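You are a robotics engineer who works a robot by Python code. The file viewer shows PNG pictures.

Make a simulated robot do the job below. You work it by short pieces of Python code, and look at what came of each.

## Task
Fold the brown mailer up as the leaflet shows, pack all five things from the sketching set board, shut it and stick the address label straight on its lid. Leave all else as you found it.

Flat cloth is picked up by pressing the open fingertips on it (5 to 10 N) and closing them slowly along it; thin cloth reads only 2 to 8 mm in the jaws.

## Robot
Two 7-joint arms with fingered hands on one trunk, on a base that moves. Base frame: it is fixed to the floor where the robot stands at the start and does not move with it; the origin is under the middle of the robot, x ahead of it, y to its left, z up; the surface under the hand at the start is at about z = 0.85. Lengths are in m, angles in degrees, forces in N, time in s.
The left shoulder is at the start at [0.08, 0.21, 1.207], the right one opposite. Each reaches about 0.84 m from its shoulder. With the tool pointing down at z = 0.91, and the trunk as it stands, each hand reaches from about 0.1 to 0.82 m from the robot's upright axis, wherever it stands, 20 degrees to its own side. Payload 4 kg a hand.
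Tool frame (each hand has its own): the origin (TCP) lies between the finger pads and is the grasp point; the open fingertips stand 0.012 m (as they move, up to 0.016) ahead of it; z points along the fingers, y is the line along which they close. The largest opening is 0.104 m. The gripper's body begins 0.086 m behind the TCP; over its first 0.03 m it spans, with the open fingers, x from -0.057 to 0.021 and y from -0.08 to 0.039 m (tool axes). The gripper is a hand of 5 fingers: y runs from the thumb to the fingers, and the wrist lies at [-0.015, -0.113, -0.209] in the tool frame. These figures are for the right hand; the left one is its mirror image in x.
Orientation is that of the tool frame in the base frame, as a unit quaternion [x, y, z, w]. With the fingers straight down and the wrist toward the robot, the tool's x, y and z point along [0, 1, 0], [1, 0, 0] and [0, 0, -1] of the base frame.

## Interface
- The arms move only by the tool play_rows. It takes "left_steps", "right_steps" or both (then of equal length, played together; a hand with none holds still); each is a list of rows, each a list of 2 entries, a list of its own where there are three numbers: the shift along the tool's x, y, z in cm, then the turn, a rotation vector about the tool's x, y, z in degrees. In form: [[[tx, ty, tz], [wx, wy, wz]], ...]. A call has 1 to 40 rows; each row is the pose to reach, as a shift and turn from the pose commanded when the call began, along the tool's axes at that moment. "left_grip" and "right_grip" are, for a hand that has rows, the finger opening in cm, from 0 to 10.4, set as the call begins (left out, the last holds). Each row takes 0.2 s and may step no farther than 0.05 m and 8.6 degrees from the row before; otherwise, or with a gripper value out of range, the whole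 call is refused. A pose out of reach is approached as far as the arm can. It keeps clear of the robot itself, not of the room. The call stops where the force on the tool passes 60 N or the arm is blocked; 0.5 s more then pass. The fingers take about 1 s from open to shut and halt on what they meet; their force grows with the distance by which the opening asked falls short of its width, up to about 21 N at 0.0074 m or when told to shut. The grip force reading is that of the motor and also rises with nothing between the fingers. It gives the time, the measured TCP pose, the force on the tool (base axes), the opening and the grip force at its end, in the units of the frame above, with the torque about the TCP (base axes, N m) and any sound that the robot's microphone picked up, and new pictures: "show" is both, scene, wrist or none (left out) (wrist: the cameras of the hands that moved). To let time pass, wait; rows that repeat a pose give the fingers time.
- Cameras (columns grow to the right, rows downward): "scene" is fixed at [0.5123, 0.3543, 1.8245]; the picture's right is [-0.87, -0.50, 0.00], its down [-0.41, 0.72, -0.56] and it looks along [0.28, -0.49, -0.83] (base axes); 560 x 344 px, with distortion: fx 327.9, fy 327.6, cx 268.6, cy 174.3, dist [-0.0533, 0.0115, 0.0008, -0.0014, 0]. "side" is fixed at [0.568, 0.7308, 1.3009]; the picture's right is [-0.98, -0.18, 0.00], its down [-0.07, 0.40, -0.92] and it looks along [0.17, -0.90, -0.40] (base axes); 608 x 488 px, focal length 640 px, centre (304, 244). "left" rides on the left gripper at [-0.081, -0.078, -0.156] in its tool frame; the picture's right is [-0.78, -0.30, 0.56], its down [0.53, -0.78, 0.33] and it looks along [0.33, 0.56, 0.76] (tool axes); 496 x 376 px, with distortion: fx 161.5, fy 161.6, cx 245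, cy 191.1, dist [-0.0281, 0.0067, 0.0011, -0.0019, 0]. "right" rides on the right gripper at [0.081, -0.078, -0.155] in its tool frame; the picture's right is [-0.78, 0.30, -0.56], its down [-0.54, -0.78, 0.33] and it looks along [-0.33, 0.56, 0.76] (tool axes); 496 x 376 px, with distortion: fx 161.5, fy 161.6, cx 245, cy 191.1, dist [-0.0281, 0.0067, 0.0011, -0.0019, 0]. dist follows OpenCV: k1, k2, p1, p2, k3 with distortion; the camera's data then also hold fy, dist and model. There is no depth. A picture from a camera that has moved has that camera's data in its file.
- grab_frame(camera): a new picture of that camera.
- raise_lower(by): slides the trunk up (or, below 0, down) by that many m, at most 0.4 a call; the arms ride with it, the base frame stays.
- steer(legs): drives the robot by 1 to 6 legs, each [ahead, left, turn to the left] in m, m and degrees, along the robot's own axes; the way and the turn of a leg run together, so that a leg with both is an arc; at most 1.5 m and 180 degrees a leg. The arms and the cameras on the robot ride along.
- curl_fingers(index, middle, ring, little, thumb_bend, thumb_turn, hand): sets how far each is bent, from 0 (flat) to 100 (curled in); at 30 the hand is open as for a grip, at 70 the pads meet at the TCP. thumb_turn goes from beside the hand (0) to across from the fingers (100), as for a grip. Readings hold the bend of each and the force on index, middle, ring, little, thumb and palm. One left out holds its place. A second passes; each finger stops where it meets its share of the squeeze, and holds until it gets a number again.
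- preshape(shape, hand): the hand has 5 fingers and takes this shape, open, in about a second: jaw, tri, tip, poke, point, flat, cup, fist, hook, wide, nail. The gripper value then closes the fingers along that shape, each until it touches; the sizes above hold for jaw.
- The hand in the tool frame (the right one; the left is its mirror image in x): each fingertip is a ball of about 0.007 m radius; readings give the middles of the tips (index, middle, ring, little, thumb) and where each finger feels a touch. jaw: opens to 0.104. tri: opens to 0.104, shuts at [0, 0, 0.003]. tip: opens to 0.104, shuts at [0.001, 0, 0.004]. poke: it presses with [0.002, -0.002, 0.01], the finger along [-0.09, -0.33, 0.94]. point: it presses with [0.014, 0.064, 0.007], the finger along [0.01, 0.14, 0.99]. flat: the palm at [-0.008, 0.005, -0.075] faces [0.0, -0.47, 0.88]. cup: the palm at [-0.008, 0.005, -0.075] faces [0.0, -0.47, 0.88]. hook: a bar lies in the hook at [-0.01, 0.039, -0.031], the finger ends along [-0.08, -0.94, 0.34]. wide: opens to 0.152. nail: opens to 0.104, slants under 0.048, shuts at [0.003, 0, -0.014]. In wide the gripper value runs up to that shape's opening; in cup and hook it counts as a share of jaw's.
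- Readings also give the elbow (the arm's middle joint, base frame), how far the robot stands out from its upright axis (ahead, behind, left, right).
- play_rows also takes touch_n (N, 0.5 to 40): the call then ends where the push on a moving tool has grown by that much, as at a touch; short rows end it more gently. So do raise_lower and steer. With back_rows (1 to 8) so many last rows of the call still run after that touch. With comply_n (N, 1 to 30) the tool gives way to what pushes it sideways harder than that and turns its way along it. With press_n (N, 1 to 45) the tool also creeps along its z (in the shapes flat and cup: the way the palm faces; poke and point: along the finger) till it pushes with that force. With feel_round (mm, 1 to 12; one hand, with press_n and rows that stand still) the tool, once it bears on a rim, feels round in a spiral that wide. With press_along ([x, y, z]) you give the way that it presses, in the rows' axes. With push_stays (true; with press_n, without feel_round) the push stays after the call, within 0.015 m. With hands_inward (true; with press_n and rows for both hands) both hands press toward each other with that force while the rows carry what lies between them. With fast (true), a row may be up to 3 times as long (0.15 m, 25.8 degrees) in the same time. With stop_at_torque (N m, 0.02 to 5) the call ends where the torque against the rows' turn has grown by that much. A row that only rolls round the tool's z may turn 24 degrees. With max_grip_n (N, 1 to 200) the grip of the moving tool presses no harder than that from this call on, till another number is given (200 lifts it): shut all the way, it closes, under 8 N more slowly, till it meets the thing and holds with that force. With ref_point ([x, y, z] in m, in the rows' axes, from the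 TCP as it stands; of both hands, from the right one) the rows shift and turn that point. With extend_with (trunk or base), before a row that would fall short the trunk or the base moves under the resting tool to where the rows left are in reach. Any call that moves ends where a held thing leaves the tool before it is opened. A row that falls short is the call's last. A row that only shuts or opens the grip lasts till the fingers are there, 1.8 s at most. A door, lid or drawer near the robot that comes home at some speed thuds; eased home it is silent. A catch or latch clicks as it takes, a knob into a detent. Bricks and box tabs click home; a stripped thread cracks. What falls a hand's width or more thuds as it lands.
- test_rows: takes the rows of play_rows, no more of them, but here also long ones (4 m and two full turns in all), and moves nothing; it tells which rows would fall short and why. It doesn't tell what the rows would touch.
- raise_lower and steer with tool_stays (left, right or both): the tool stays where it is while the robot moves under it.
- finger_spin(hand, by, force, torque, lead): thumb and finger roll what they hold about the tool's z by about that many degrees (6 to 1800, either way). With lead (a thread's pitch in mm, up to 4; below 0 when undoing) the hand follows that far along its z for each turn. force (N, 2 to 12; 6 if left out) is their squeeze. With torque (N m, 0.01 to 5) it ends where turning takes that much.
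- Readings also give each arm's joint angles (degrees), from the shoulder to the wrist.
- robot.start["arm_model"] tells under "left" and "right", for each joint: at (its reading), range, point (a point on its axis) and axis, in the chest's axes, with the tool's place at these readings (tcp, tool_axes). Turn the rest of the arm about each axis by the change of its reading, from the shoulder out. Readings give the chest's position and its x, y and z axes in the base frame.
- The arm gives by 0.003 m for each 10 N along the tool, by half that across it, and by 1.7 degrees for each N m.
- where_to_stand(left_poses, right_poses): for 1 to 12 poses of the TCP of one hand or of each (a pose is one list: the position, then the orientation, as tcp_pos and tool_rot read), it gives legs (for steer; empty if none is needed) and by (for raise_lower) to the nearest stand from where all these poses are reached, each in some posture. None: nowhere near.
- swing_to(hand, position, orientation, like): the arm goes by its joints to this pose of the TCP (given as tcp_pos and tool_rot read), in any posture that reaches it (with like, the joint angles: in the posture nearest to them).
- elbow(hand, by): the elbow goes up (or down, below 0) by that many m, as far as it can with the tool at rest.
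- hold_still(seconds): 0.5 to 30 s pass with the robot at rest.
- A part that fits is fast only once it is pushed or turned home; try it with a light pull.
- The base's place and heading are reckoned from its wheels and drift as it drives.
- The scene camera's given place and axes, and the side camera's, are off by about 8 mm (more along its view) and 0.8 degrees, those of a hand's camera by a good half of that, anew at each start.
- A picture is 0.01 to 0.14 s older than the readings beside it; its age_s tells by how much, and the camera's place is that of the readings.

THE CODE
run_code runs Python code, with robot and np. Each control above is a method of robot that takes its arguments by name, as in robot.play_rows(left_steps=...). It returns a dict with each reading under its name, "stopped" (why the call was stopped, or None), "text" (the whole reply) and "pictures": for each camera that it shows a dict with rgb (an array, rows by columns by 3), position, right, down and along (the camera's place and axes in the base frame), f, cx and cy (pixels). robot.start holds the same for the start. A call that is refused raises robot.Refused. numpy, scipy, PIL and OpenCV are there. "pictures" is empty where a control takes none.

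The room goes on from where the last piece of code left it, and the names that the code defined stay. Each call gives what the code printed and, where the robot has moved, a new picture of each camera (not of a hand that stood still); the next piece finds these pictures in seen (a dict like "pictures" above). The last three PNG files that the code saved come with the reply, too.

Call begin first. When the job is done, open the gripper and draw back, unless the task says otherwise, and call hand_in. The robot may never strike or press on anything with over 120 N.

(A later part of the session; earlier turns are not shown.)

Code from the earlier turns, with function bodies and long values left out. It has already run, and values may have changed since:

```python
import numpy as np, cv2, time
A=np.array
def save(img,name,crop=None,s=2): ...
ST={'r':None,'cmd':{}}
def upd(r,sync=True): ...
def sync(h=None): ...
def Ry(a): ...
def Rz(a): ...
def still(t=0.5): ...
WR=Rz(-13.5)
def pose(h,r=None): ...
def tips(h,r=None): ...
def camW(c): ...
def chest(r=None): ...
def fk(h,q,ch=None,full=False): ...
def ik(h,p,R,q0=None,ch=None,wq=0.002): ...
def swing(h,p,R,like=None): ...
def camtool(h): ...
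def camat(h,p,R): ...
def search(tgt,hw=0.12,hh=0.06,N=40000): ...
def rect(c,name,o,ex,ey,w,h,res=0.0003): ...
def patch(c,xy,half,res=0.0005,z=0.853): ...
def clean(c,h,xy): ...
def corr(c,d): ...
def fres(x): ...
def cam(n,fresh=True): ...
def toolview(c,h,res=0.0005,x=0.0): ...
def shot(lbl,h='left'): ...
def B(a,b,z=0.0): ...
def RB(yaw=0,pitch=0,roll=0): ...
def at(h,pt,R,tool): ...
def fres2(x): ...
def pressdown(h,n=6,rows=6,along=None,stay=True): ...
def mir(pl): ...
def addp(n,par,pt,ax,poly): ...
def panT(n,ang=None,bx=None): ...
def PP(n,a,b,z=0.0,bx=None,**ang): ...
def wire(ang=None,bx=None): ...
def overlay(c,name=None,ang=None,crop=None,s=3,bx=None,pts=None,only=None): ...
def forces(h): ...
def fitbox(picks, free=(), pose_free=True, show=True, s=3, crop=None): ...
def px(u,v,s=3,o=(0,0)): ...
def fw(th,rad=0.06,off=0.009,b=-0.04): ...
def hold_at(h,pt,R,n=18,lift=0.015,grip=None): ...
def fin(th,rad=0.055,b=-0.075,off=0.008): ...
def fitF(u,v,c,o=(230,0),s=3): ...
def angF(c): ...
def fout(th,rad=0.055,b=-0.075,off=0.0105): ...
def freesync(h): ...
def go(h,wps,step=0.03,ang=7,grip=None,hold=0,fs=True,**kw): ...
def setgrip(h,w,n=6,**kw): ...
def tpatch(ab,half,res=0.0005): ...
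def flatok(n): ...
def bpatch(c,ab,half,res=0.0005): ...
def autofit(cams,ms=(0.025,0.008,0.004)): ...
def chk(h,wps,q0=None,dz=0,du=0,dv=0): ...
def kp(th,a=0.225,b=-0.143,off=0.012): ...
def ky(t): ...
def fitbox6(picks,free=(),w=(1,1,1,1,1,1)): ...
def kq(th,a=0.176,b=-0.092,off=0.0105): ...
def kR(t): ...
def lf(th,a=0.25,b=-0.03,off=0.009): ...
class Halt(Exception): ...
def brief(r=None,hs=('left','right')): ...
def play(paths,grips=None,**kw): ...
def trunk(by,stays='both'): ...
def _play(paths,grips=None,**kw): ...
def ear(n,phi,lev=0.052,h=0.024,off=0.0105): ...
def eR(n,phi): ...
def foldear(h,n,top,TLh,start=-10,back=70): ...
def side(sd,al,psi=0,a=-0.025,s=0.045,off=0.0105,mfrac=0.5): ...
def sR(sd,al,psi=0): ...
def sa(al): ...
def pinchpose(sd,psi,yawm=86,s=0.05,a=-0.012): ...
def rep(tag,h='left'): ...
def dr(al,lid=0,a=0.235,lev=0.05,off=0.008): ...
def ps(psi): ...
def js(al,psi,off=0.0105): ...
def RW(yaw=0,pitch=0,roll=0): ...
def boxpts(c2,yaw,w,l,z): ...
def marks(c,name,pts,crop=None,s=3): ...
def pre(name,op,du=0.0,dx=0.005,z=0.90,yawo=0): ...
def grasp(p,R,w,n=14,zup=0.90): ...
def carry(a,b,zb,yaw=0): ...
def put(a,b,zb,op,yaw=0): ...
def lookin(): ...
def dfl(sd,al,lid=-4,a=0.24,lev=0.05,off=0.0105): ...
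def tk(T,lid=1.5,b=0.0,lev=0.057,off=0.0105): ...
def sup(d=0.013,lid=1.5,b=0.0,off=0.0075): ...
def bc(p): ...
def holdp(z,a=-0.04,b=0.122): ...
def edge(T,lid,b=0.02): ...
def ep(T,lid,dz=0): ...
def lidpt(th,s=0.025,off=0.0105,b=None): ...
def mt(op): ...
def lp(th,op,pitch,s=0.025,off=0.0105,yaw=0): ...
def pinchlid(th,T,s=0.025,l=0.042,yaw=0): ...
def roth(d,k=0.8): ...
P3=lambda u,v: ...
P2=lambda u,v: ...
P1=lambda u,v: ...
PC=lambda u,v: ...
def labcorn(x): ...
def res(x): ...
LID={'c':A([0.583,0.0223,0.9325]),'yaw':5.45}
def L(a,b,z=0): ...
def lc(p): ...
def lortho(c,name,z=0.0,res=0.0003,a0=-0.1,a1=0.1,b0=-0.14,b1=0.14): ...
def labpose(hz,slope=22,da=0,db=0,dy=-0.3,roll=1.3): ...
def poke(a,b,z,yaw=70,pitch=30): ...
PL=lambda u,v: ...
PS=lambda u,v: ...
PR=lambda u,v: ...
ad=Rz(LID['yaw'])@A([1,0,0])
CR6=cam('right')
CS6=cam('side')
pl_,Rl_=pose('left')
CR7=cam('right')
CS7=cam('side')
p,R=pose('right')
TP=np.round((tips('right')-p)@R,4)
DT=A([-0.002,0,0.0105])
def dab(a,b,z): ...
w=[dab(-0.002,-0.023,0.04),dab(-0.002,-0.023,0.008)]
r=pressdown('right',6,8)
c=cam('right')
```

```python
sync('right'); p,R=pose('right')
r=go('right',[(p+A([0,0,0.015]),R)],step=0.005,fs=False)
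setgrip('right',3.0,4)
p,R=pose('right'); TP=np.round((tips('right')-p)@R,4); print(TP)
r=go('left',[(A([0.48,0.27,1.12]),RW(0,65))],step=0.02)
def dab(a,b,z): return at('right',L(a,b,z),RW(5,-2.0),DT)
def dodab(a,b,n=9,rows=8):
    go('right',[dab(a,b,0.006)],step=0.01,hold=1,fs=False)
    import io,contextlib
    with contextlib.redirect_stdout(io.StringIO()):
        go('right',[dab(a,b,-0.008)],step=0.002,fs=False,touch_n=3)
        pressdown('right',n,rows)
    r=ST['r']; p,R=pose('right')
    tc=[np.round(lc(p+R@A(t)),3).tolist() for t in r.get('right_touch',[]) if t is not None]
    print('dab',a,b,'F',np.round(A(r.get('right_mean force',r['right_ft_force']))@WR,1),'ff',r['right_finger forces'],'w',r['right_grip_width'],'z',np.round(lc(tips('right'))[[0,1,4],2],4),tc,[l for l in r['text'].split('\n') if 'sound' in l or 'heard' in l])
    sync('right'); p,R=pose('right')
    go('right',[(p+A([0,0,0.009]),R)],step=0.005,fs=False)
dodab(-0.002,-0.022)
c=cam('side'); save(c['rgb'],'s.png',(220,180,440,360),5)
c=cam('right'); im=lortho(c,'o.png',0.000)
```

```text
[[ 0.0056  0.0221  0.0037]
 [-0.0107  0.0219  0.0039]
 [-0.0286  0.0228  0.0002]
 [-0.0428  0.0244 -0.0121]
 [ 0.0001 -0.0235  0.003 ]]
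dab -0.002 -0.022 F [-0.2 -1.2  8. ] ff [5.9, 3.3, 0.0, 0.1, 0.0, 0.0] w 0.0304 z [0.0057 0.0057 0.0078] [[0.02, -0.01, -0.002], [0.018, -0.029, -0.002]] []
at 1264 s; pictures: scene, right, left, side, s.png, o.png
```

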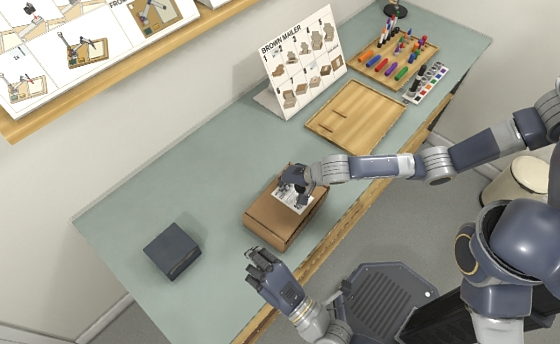

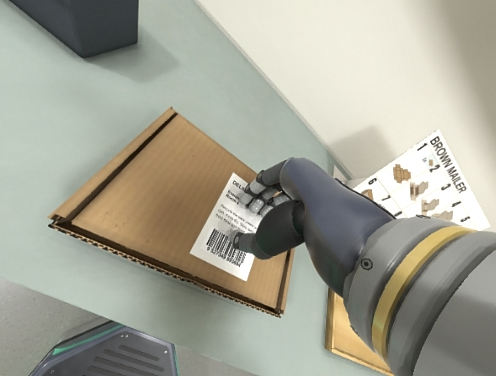

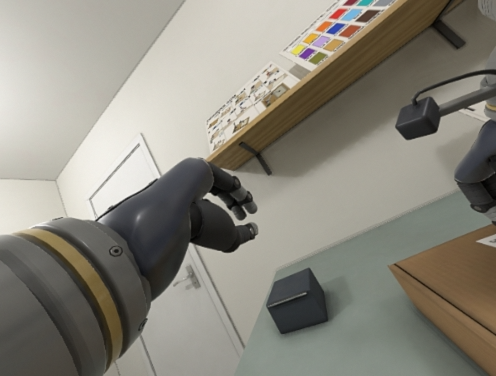

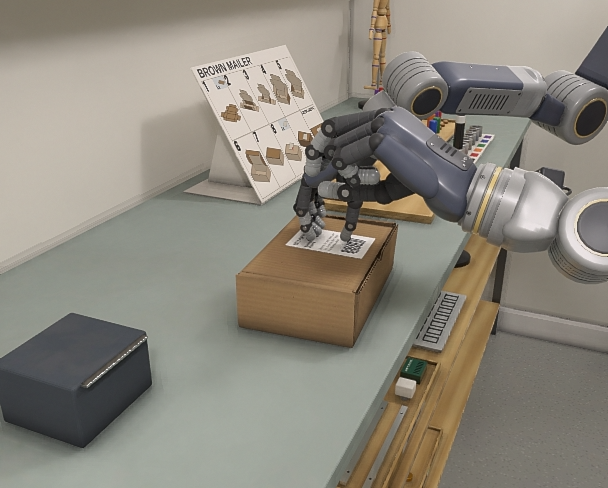

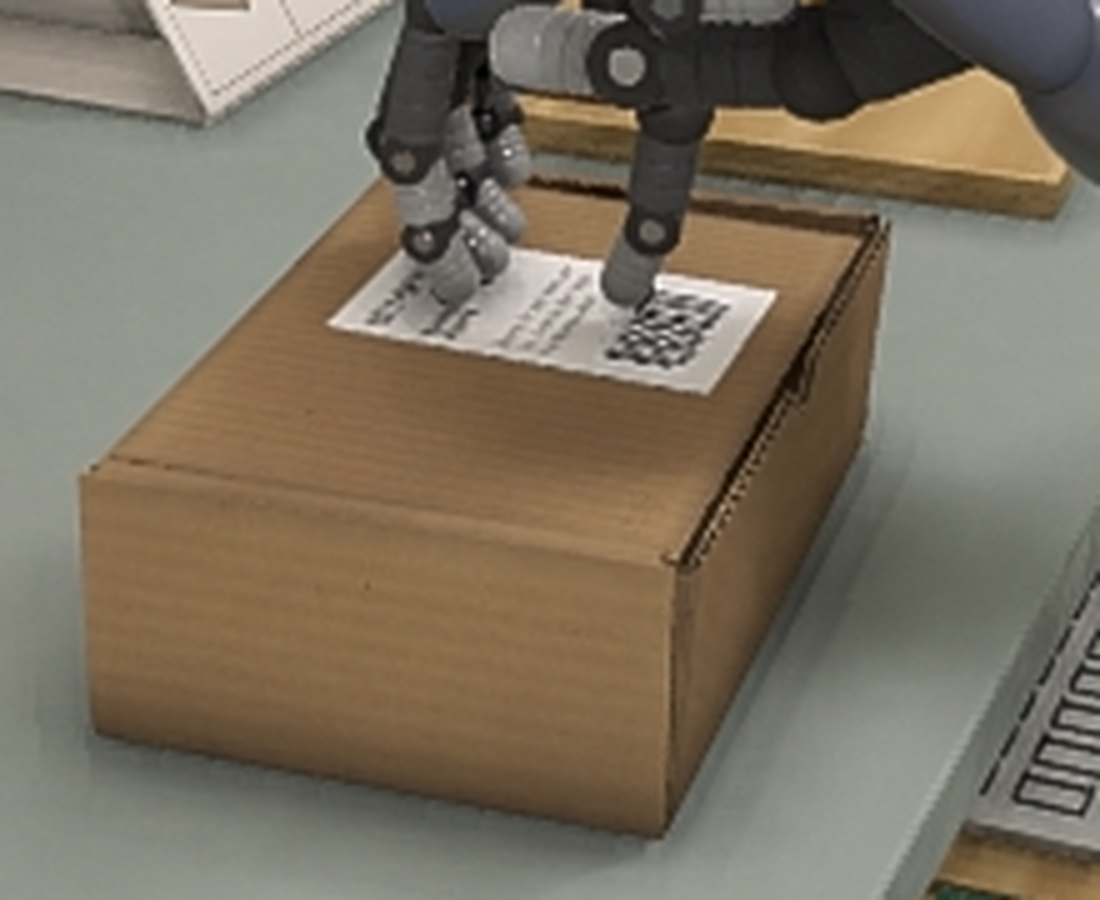

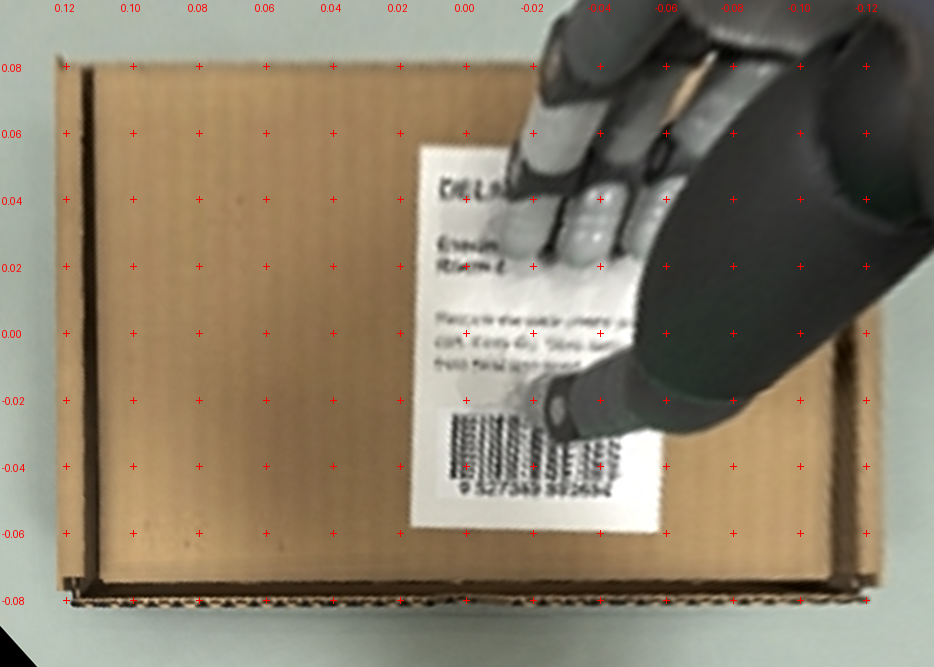

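```python
def dab(a,b,z): return at('right',L(a,b,z-0.001),RW(5,3.5),DT)
for a in [0.004,0.015,0.025,-0.008,-0.019,-0.029]:
    dodab(a,-0.024,11,8)
c=cam('side'); save(c['rgb'],'s.png',(220,180,440,360),5)
c=cam('right'); im=lortho(c,'o.png',-0.001)
```

```text
dab 0.004 -0.024 F [-2.1 -0.9 10. ] ff [0.0, 0.0, 0.0, 0.0, 11.3, 0.0] w 0.0313 z [0.008  0.0072 0.0059] [[-0.025, -0.017, -0.003]] []
dab 0.015 -0.024 F [ 0.8 -0.9  9.5] ff [0.0, 0.1, 0.0, 0.1, 11.8, 0.0] w 0.0294 z [0.0092 0.0084 0.007 ] [[-0.009, -0.02, -0.002]] []
dab 0.025 -0.024 F [-1.1 -0.9 10.1] ff [0.1, 0.0, 0.0, 0.0, 12.0, 0.1] w 0.0294 z [0.0097 0.0089 0.0069] [[-0.002, -0.018, -0.002]] []
dab -0.008 -0.024 F [-3.  -1.6 10.1] ff [0.0, 0.0, 0.0, 0.0, 12.1, 0.1] w 0.03 z [0.0092 0.0085 0.0066] [[-0.037, -0.018, -0.002]] []
dab -0.019 -0.024 F [-2.  -0.7  9.9] ff [0.1, 0.0, 0.0, 0.1, 9.3, 0.0] w 0.0298 z [0.0073 0.0065 0.0046] [[-0.044, -0.019, -0.005]] []
dab -0.029 -0.024 F [-0.9 -0.1  9.9] ff [0.1, 0.0, 0.0, 0.0, 11.9, 0.1] w 0.0286 z [0.0073 0.0064 0.0047] [[-0.052, -0.019, -0.005]] []
at 1294 s; pictures: scene, right, side, s.png, o.png
```

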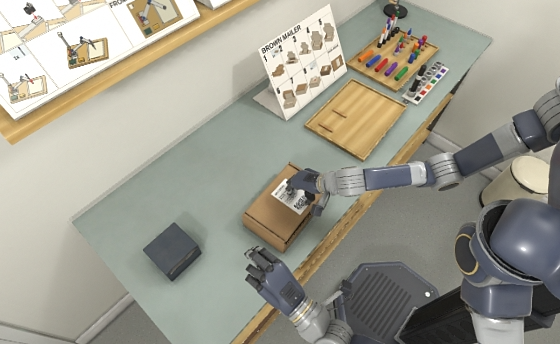

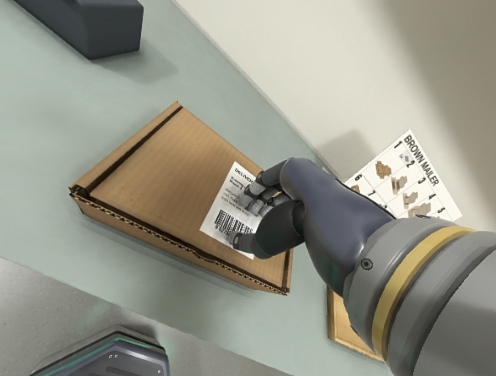

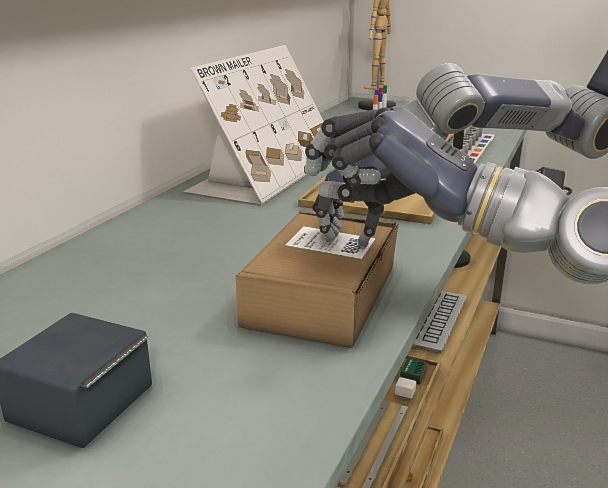

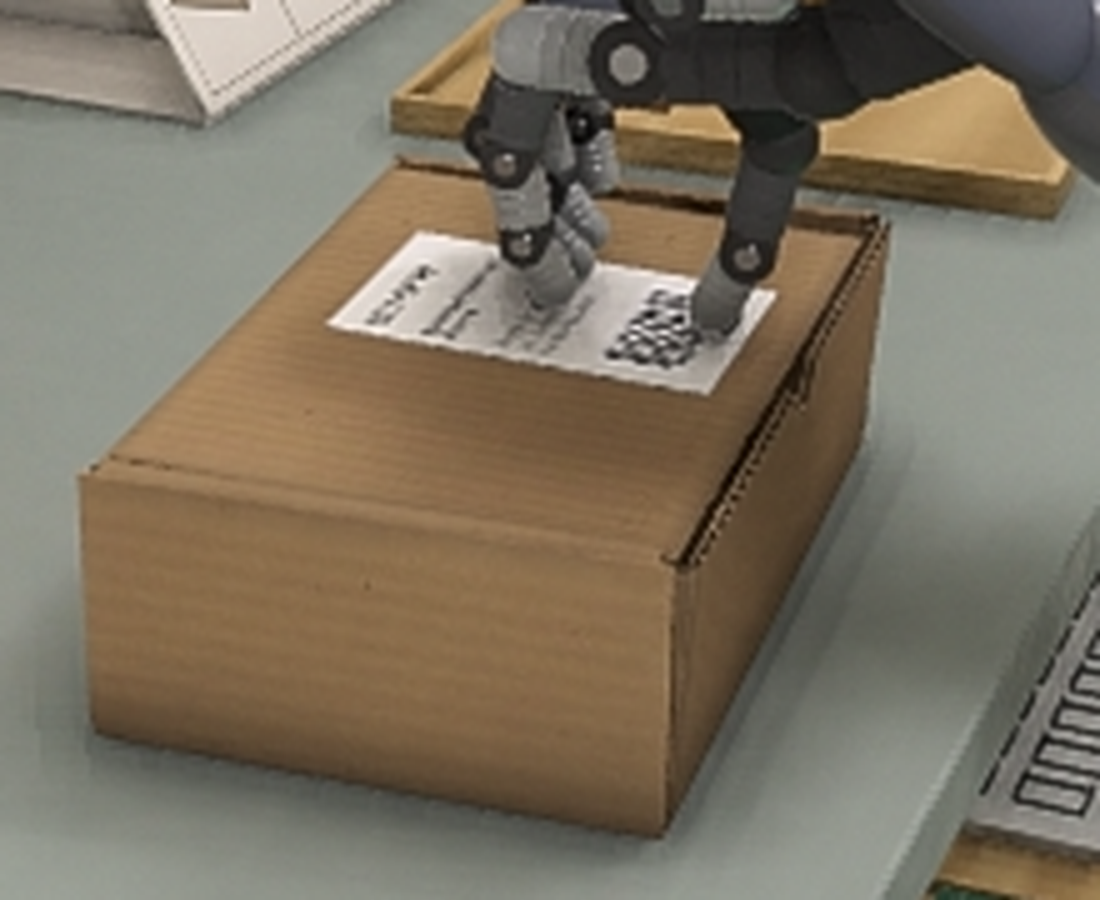

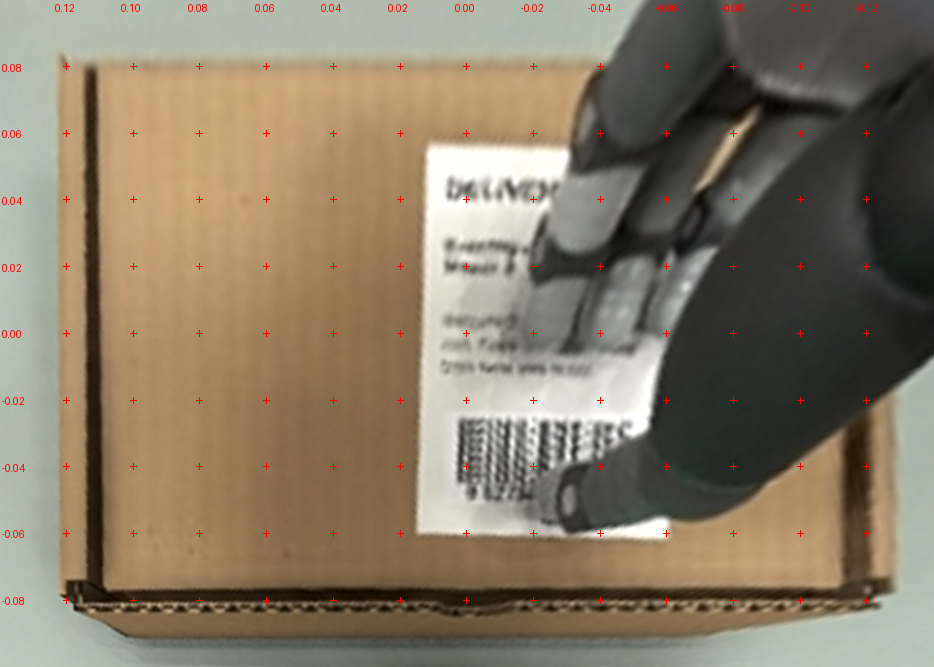

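```python
PIT=[-2.0]
def dab(a,b,z): return at('right',L(a,b,z-0.001),RW(5,PIT[0]),DT)
for a,b in [(-0.011,-0.026),(0.004,-0.026),(0.015,-0.026),(0.026,-0.026),(0.026,-0.006),(0.006,-0.006),(-0.012,-0.006),(-0.012,-0.047),(0.006,-0.047),(0.025,-0.047)]:
    dodab(a,b,13,8)
PIT[0]=3.5
for a,b in [(0.01,-0.055),(-0.01,-0.055),(-0.028,-0.055),(-0.027,0.001),(-0.01,0.001),(0.01,0.001)]:
    dodab(a,b,9,8)
c=cam('side'); save(c['rgb'],'s.png',(220,180,440,360),5)
c=cam('right'); im=lortho(c,'o.png',-0.001)
```

```text
dab -0.011 -0.026 F [ 0.  -1.9 10.9] ff [12.0, 0.6, 0.1, 0.1, 0.1, 0.0] w 0.029 z [0.0053 0.0058 0.0073] [[0.012, -0.015, -0.002], [0.011, -0.032, -0.003]] []
dab 0.004 -0.026 F [ 1.1 -0.9 11. ] ff [12.2, 0.0, 0.0, 0.0, 0.0, 0.0] w 0.0295 z [0.0064 0.0066 0.0092] [[0.031, -0.014, -0.001]] []
!! right off by 0.009 | None
dab 0.015 -0.026 F [ 1.2  0.3 10.7] ff [11.1, 1.1, 0.0, 0.1, 0.1, 0.1] w 0.0291 z [0.0055 0.006  0.0089] [[0.037, -0.012, -0.002], [0.033, -0.029, -0.002]] []
!! right off by 0.008 | None
dab 0.026 -0.026 F [ 0.6  0.6 10.6] ff [13.1, 0.1, 0.1, 0.0, 0.0, 0.0] w 0.0284 z [0.0062 0.0066 0.0093] [[0.051, -0.013, -0.002]] []
!! right off by 0.009 | None
dab 0.026 -0.006 F [-0.3 -1.2 11.3] ff [13.6, 0.0, 0.0, 0.0, 0.0, 0.0] w 0.0273 z [0.006  0.007  0.0099] [[0.047, 0.002, -0.001]] []
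!! right off by 0.009 | None
dab 0.006 -0.006 F [-0.4 -1.8 11.1] ff [11.7, 1.2, 0.1, 0.0, 0.1, 0.0] w 0.0278 z [0.0073 0.0065 0.0094] [[0.026, 0.006, -0.002], [0.024, -0.012, -0.002]] []
!! right off by 0.008 | None
dab -0.012 -0.006 F [-0.6 -1.3 11.5] ff [13.7, 1.1, 0.1, 0.0, 0.0, 0.0] w 0.027 z [0.0058 0.0065 0.0087] [[0.01, 0.007, -0.002], [0.009, -0.01, -0.002]] []
dab -0.012 -0.047 F [-0.6 -2.6 10.8] ff [12.3, 1.8, 0.0, 0.0, 0.1, 0.0] w 0.0282 z [0.0055 0.0049 0.0072] [[0.013, -0.032, -0.003], [0.011, -0.052, -0.003]] []
dab 0.006 -0.047 F [ 2.2 -0.5 10.9] ff [13.9, 0.0, 0.0, 0.0, 0.0, 0.0] w 0.0275 z [0.006  0.0049 0.0079] [[0.031, -0.033, -0.002]] []
!! right off by 0.008 | None
dab 0.025 -0.047 F [ 1.7 -0.2 10.5] ff [12.0, 0.0, 0.0, 0.1, 0.0, 0.0] w 0.0295 z [0.006  0.0052 0.0087] [[0.05, -0.034, -0.003]] []
!! right off by 0.008 | None
dab 0.01 -0.055 F [-1.6 -0.8  8.2] ff [0.5, 0.0, 0.0, 0.0, 10.1, 0.1] w 0.0308 z [0.0063 0.0066 0.0064] [[0.029, -0.045, -0.001], [-0.021, -0.051, -0.002]] []
dab -0.01 -0.055 F [-1.9 -0.7  8.2] ff [0.0, 0.0, 0.0, 0.0, 9.4, 0.1] w 0.0284 z [0.0072 0.0074 0.0055] [[-0.037, -0.048, -0.003]] []
dab -0.028 -0.055 F [-1.1 -0.7  8.2] ff [0.0, 0.0, 0.1, 0.1, 8.3, 0.0] w 0.0295 z [0.0057 0.0059 0.0054] [[-0.054, -0.049, -0.004]] []
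dab -0.027 0.001 F [-1.2 -0.1  7.9] ff [0.0, 0.0, 0.0, 0.0, 7.9, 0.0] w 0.0302 z [0.0049 0.0052 0.0043] [[-0.053, 0.005, -0.005]] []
dab -0.01 0.001 F [-1.2 -1.4  8.3] ff [0.0, 0.1, 0.0, 0.0, 9.8, 0.0] w 0.0287 z [0.0071 0.0073 0.0064] [[-0.035, 0.005, -0.002]] []
dab 0.01 0.001 F [-0.6 -0.6  7.7] ff [0.1, 0.0, 0.0, 0.0, 9.3, 0.0] w 0.0298 z [0.0071 0.0074 0.0063] [[-0.016, 0.006, -0.003]] []
at 1372 s; pictures: scene, right, side, s.png, o.png
```

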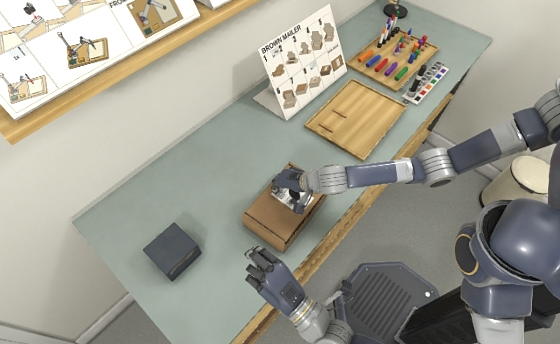

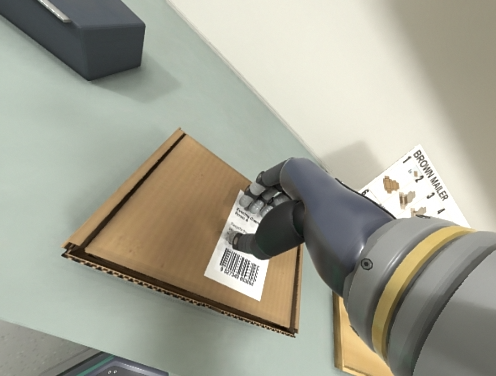

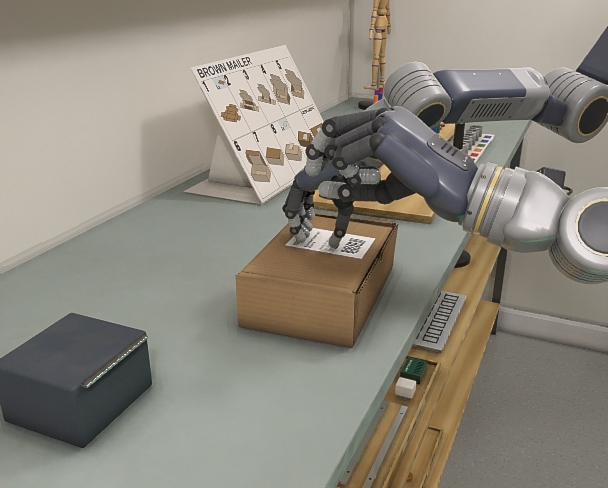

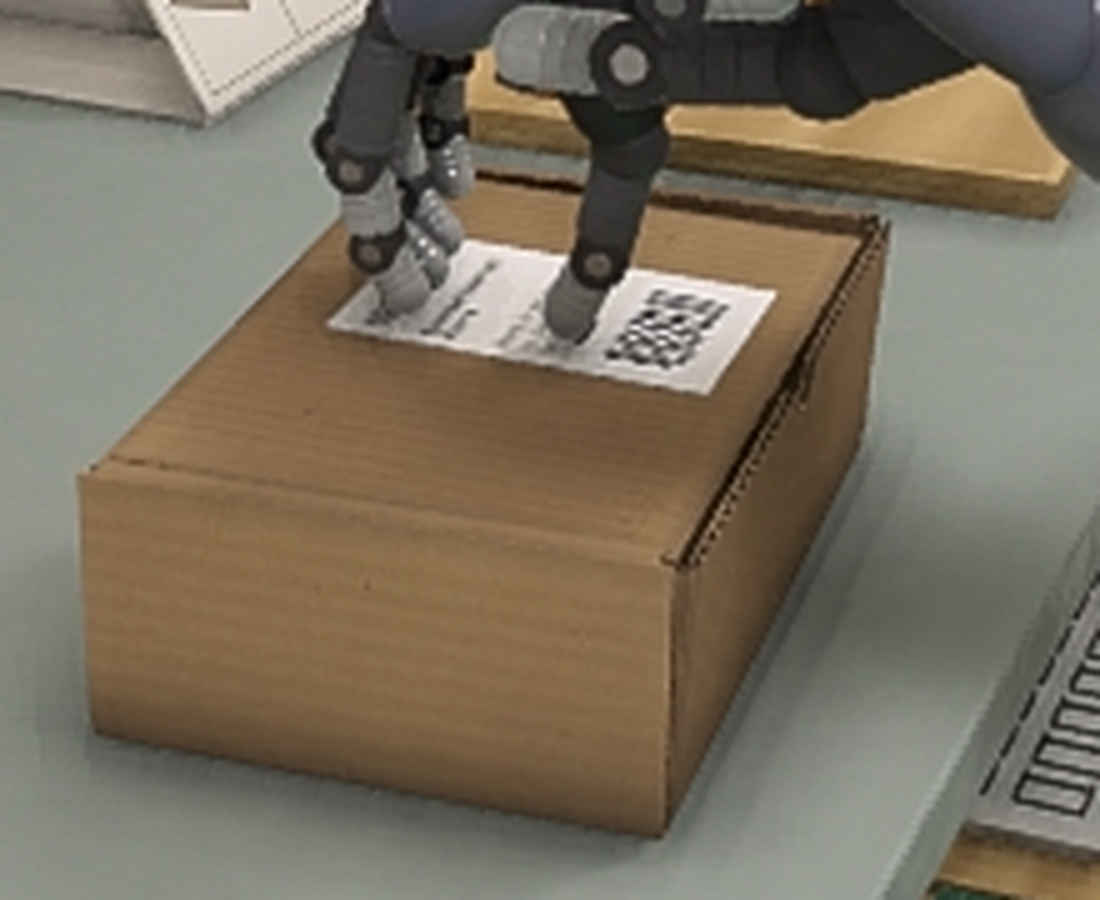

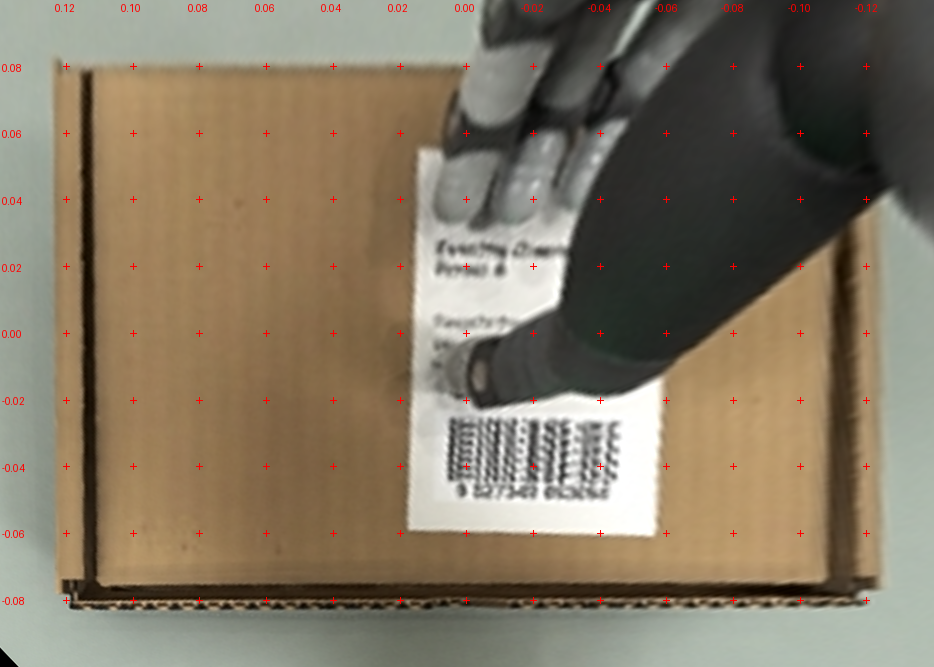

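```python
PIT[0]=-2.5
for a,b in [(0.022,-0.064),(0.004,-0.064)]:
    dodab(a,b,10,8)
# rub test
go('right',[dab(-0.02,-0.034,0.012)],step=0.01,fs=False)
PIT[0]=-4
go('right',[dab(-0.02,-0.034,0.006)],step=0.01,hold=1,fs=False)
go('right',[dab(-0.02,-0.034,-0.008)],step=0.0015,fs=False,touch_n=2)
pressdown('right',2.5,6,stay=False)
brief(hs=('right',))
sync('right'); p,R=pose('right'); t0=tips('right')[0]
d=Rz(LID['yaw'])@A([0.010,0.005,0])
r=go('right',[(p+d,R)],step=0.001,hold=2,fs=False,press_n=2.5,press_along=(A([0,0,-1.0])@R).tolist())
brief(hs=('right',)); print('tip moved',np.round((tips('right')[0]-t0)@Rz(LID['yaw']),4))
sync('right'); p,R=pose('right')
r=go('right',[(p+A([0,0,0.015]),R),(A([0.61,-0.03,1.0]),RW(8,3)),(A([0.63,-0.10,1.01]),RW(10,5))],step=0.012,hold=3)
CR8=cam('right'); im=lortho(CR8,'o.png',-0.001)
CS8=cam('side'); save(CS8['rgb'],'s.png',(220,180,440,360),5)
```

```text
dab 0.022 -0.064 F [-0.3 -0.8  8.4] ff [10.9, 0.1, 0.0, 0.0, 0.0, 0.1] w 0.0276 z [0.0056 0.0055 0.0084] [[0.045, -0.053, -0.002]] []
dab 0.004 -0.064 F [ 0.7 -1.7  8.3] ff [10.5, 0.1, 0.0, 0.0, 0.0, 0.0] w 0.0292 z [0.0045 0.0042 0.008 ] [[0.024, -0.053, -0.004]] []
!! right off by 0.011 | stopped in row 2 (right hand): the force on the tool changed by as much as was asked; the 
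right p [ 0.566  -0.0097  0.9425] F [-0.2  0.5  2.2] w 0.0285 ff [3.2, 0.1, 0.1, 0.0, 0.0, 0.1] q [-39, 42, -13, 58, -14, -76, 46] touch [[0.586, 0.002, 0.928]]
right p [ 0.5734 -0.0043  0.9447] F [-0.3 -0.7  2.2] w 0.0288 ff [2.5, 0.0, 0.0, 0.1, 0.0, 0.1] q [-39, 44, -13, 54, -14, -75, 46] touch [[0.596, 0.008, 0.931]]
tip moved [0.0098 0.0055 0.0013]
at 1394 s; pictures: scene, right, side, o.png, s.png
```

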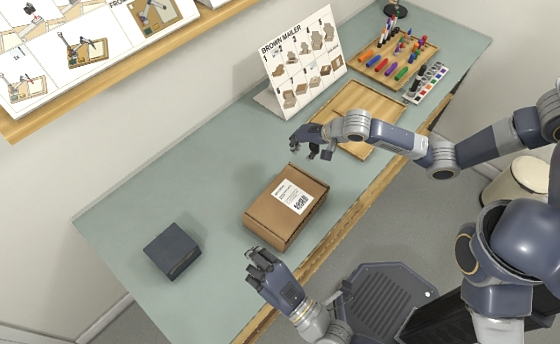

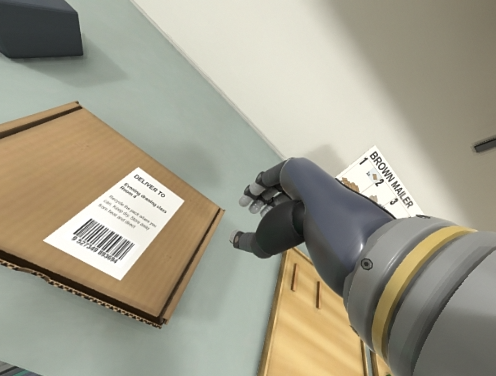

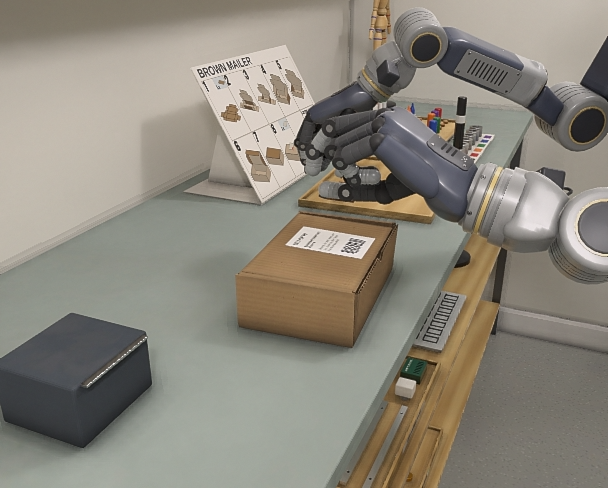

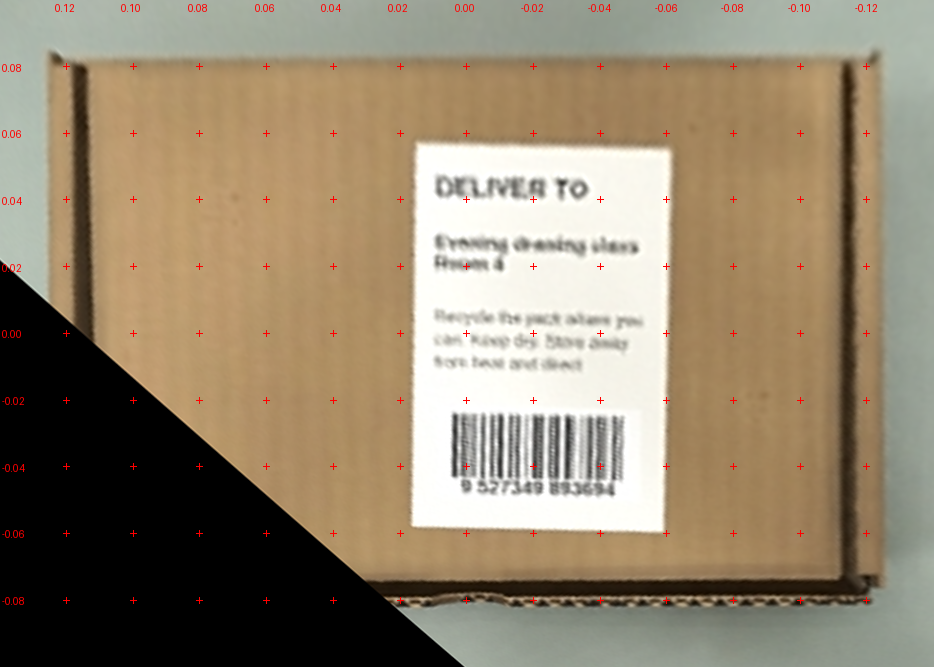

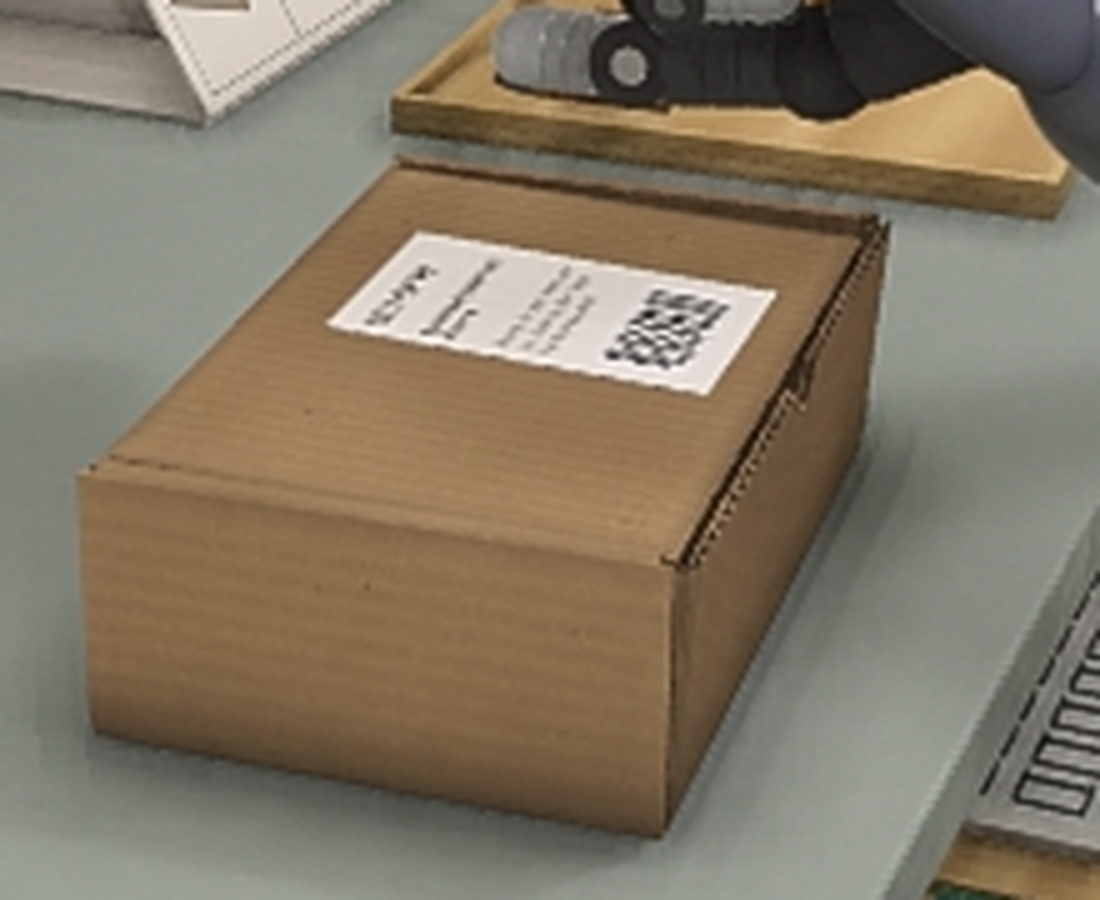

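```python
r=go('right',[(A([0.58,-0.15,1.08]),RW(8,12)),(A([0.46,-0.33,1.10]),RW(0,15))],step=0.025,grip=9)
r=upd(robot.preshape(shape='jaw',hand='left'))
r=go('left',[(A([0.44,0.30,1.14]),RW(5,65))],step=0.025,grip=9,hold=3)
r=upd(robot.steer(legs=[[-0.15,0,0]])); sync('left'); sync('right')
still(5)
brief()
from PIL import Image
s0=robot.start['pictures']; c1=cam('scene'); c2=cam('side')
a=np.concatenate([s0['scene']['rgb'],c1['rgb']],0); Image.fromarray(a).resize((1120,1376),Image.BICUBIC).save('cmp1.png')
b=np.concatenate([s0['side']['rgb'],c2['rgb']],1); Image.fromarray(b).resize((1824,732),Image.BICUBIC).save('cmp2.png')
save(c2['rgb'],'s.png',(170,30,520,360),3)
```

```text
left p [0.2892 0.2987 1.1399] F [-0.  0.  0.] w 0.0872 ff [0.0, 0.0, 0.0, 0.0, 0.0, 0.0] q [-38, -57, 64, 106, 12, 30, 39] touch []
right p [ 0.3106 -0.3303  1.1035] F [ 0.   0.1 -0.1] w 0.0895 ff [0.0, 0.1, 0.0, 0.0, 0.1, 0.0] q [-8, 2, -2, 139, -8, -90, 6] touch []
at 1407 s; pictures: scene, right, left, side, cmp1.png, cmp2.png, s.png
```

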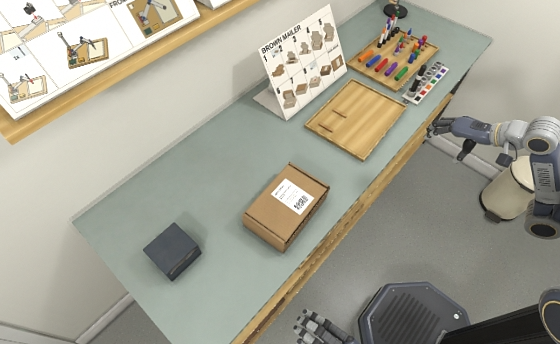

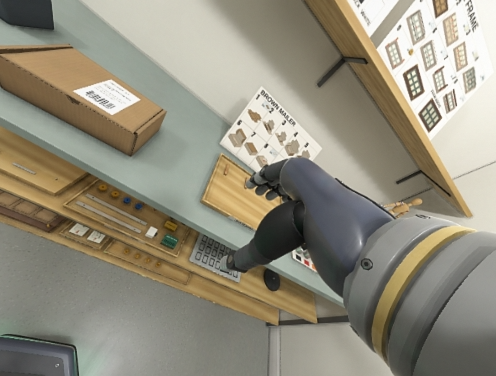

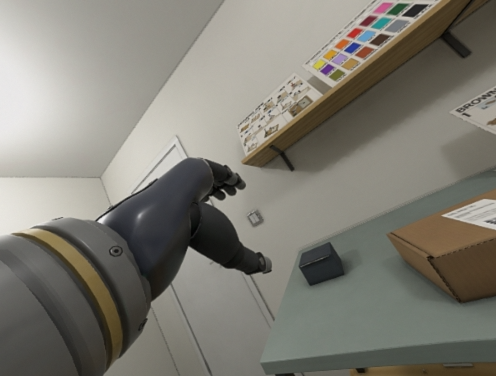

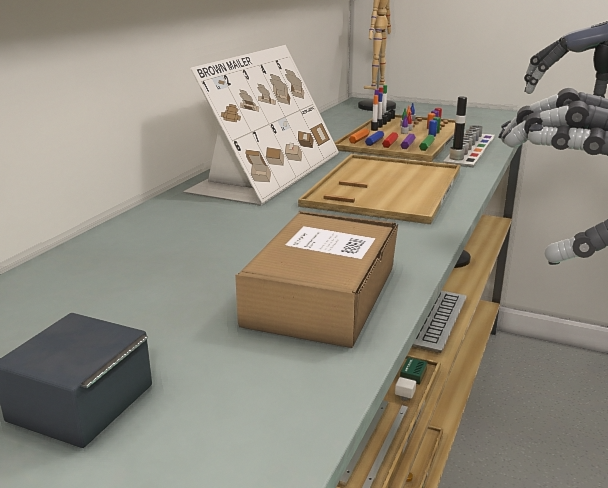

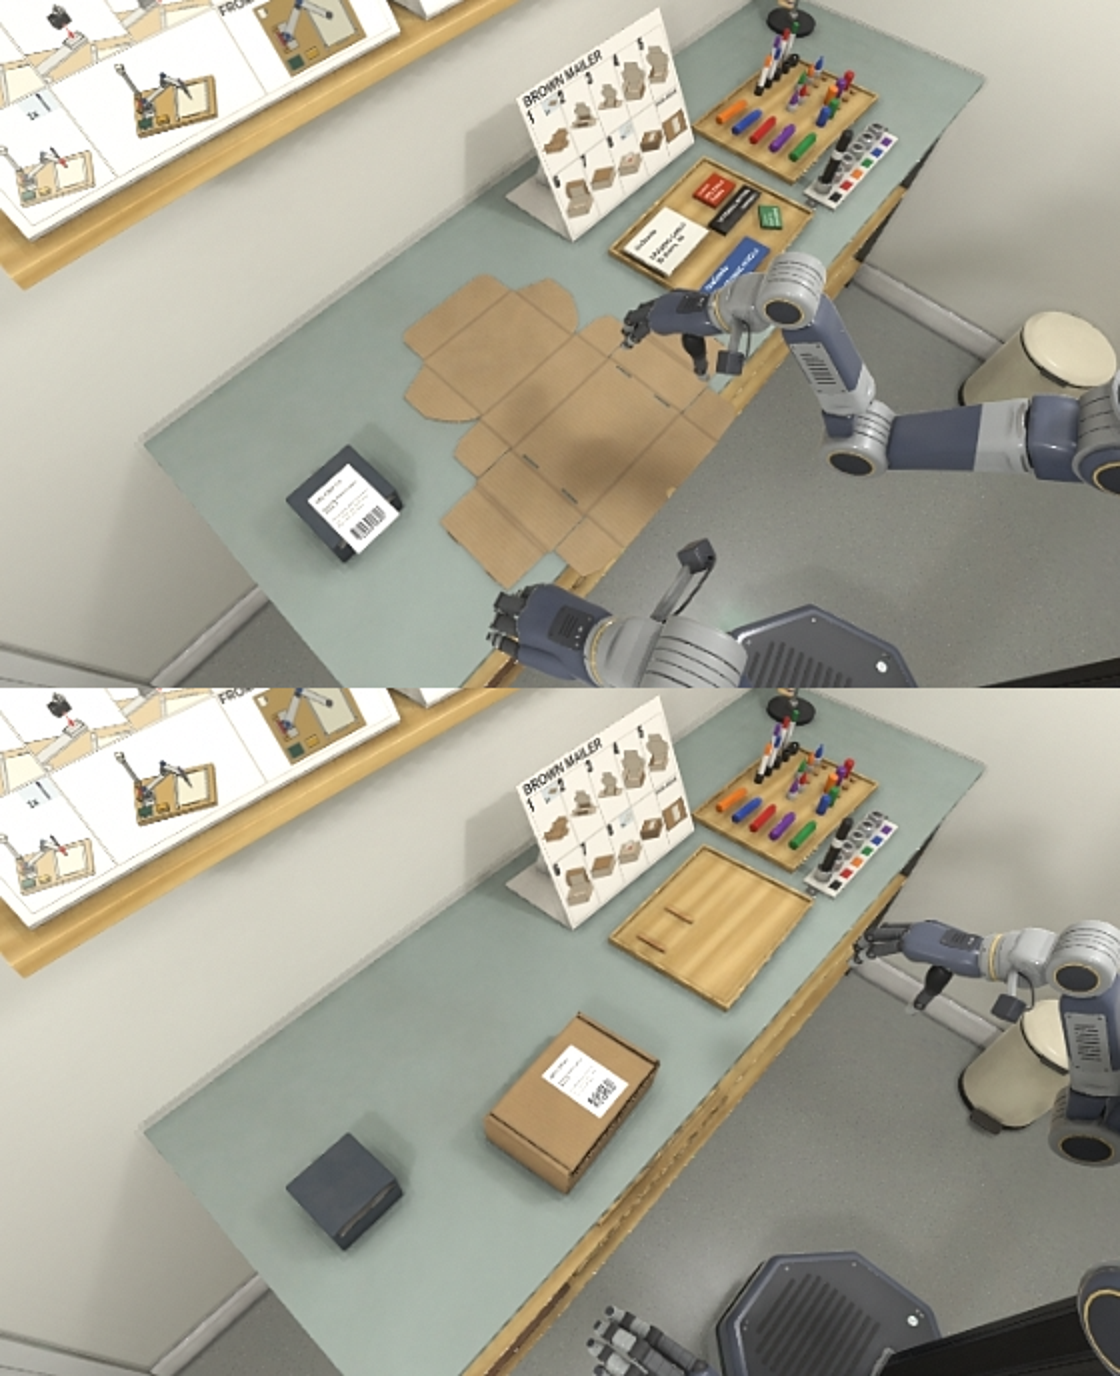

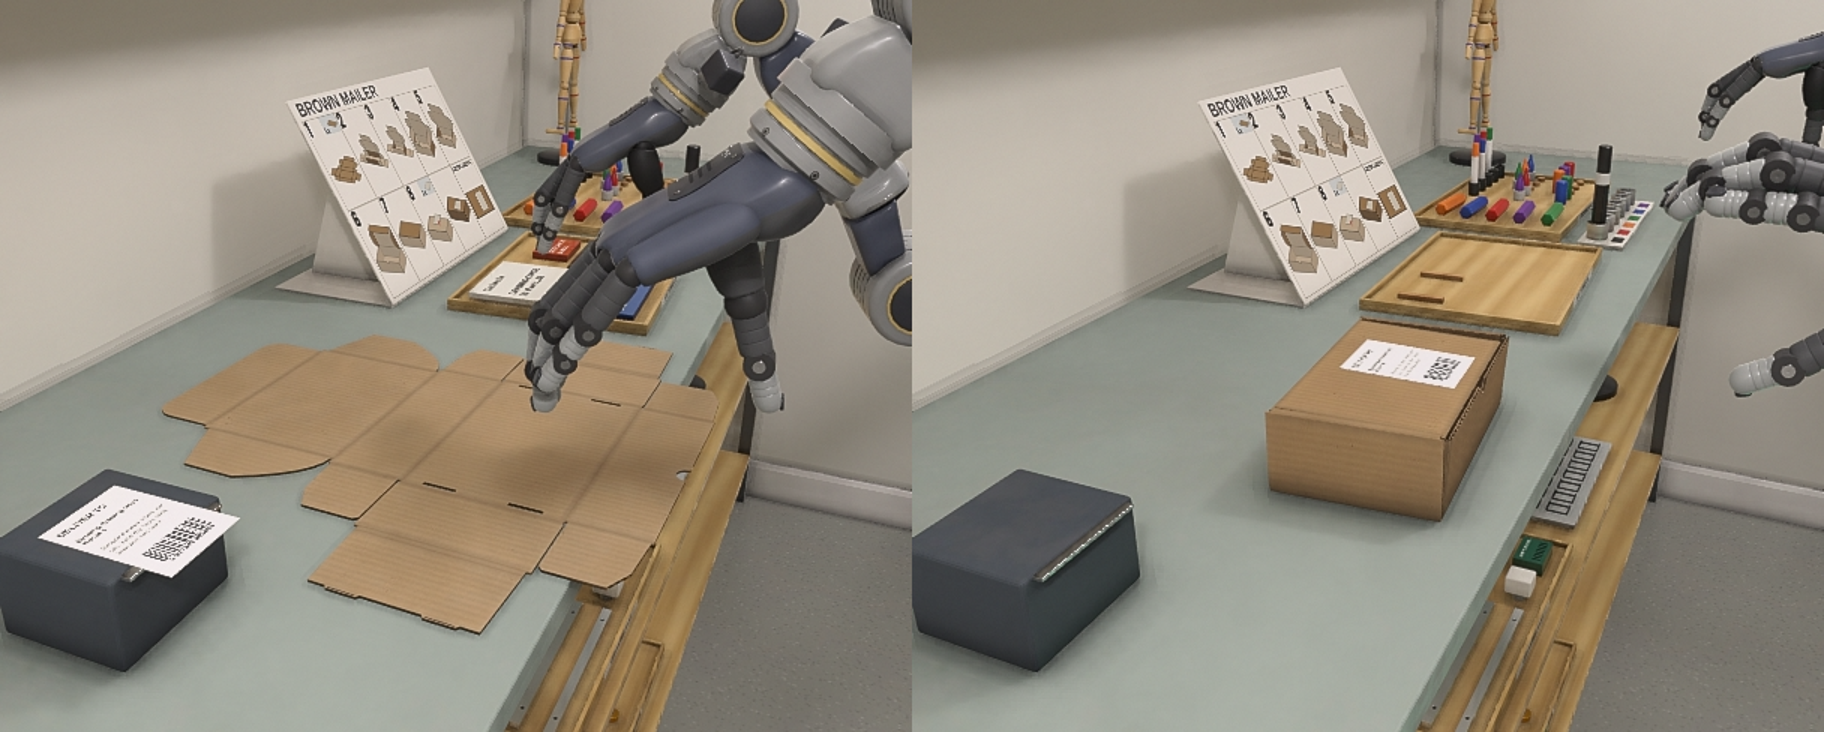

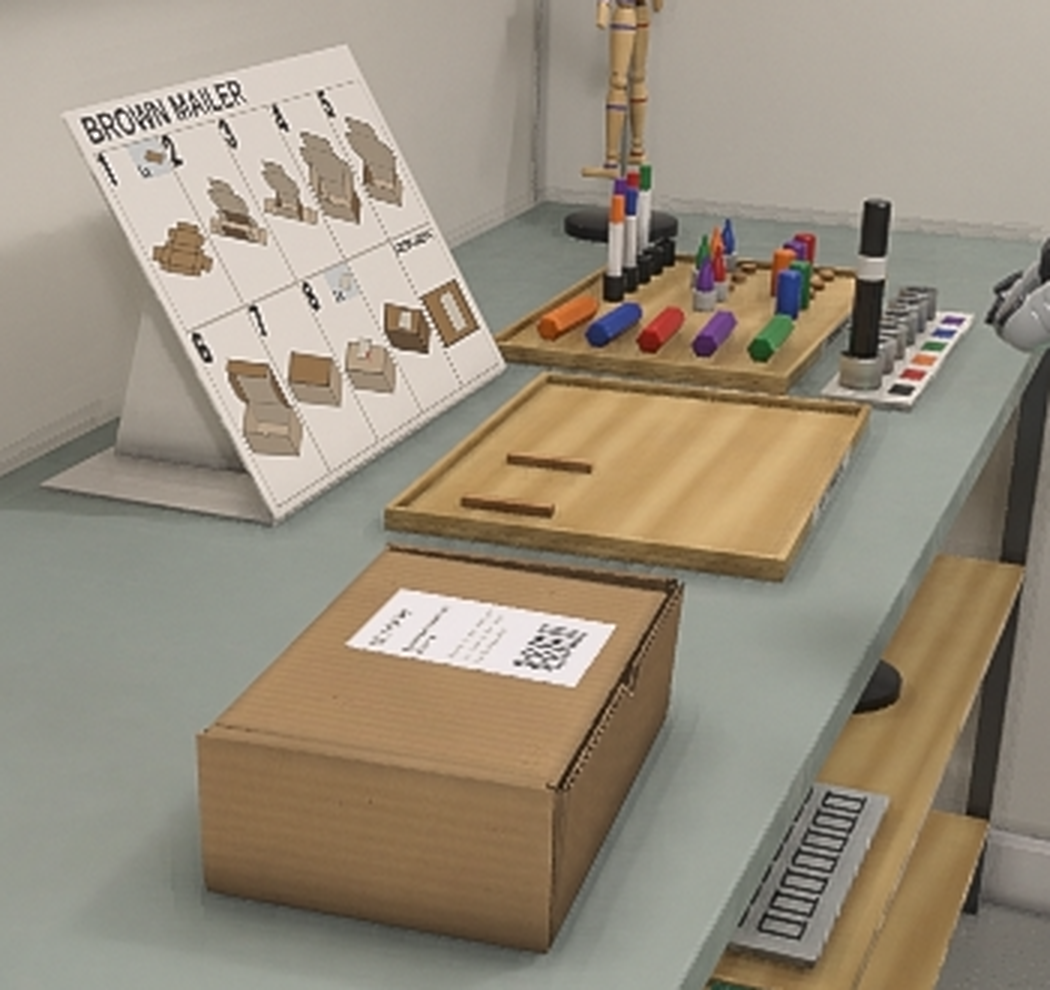

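Request:
hand_in()

```text
Handed in.
```

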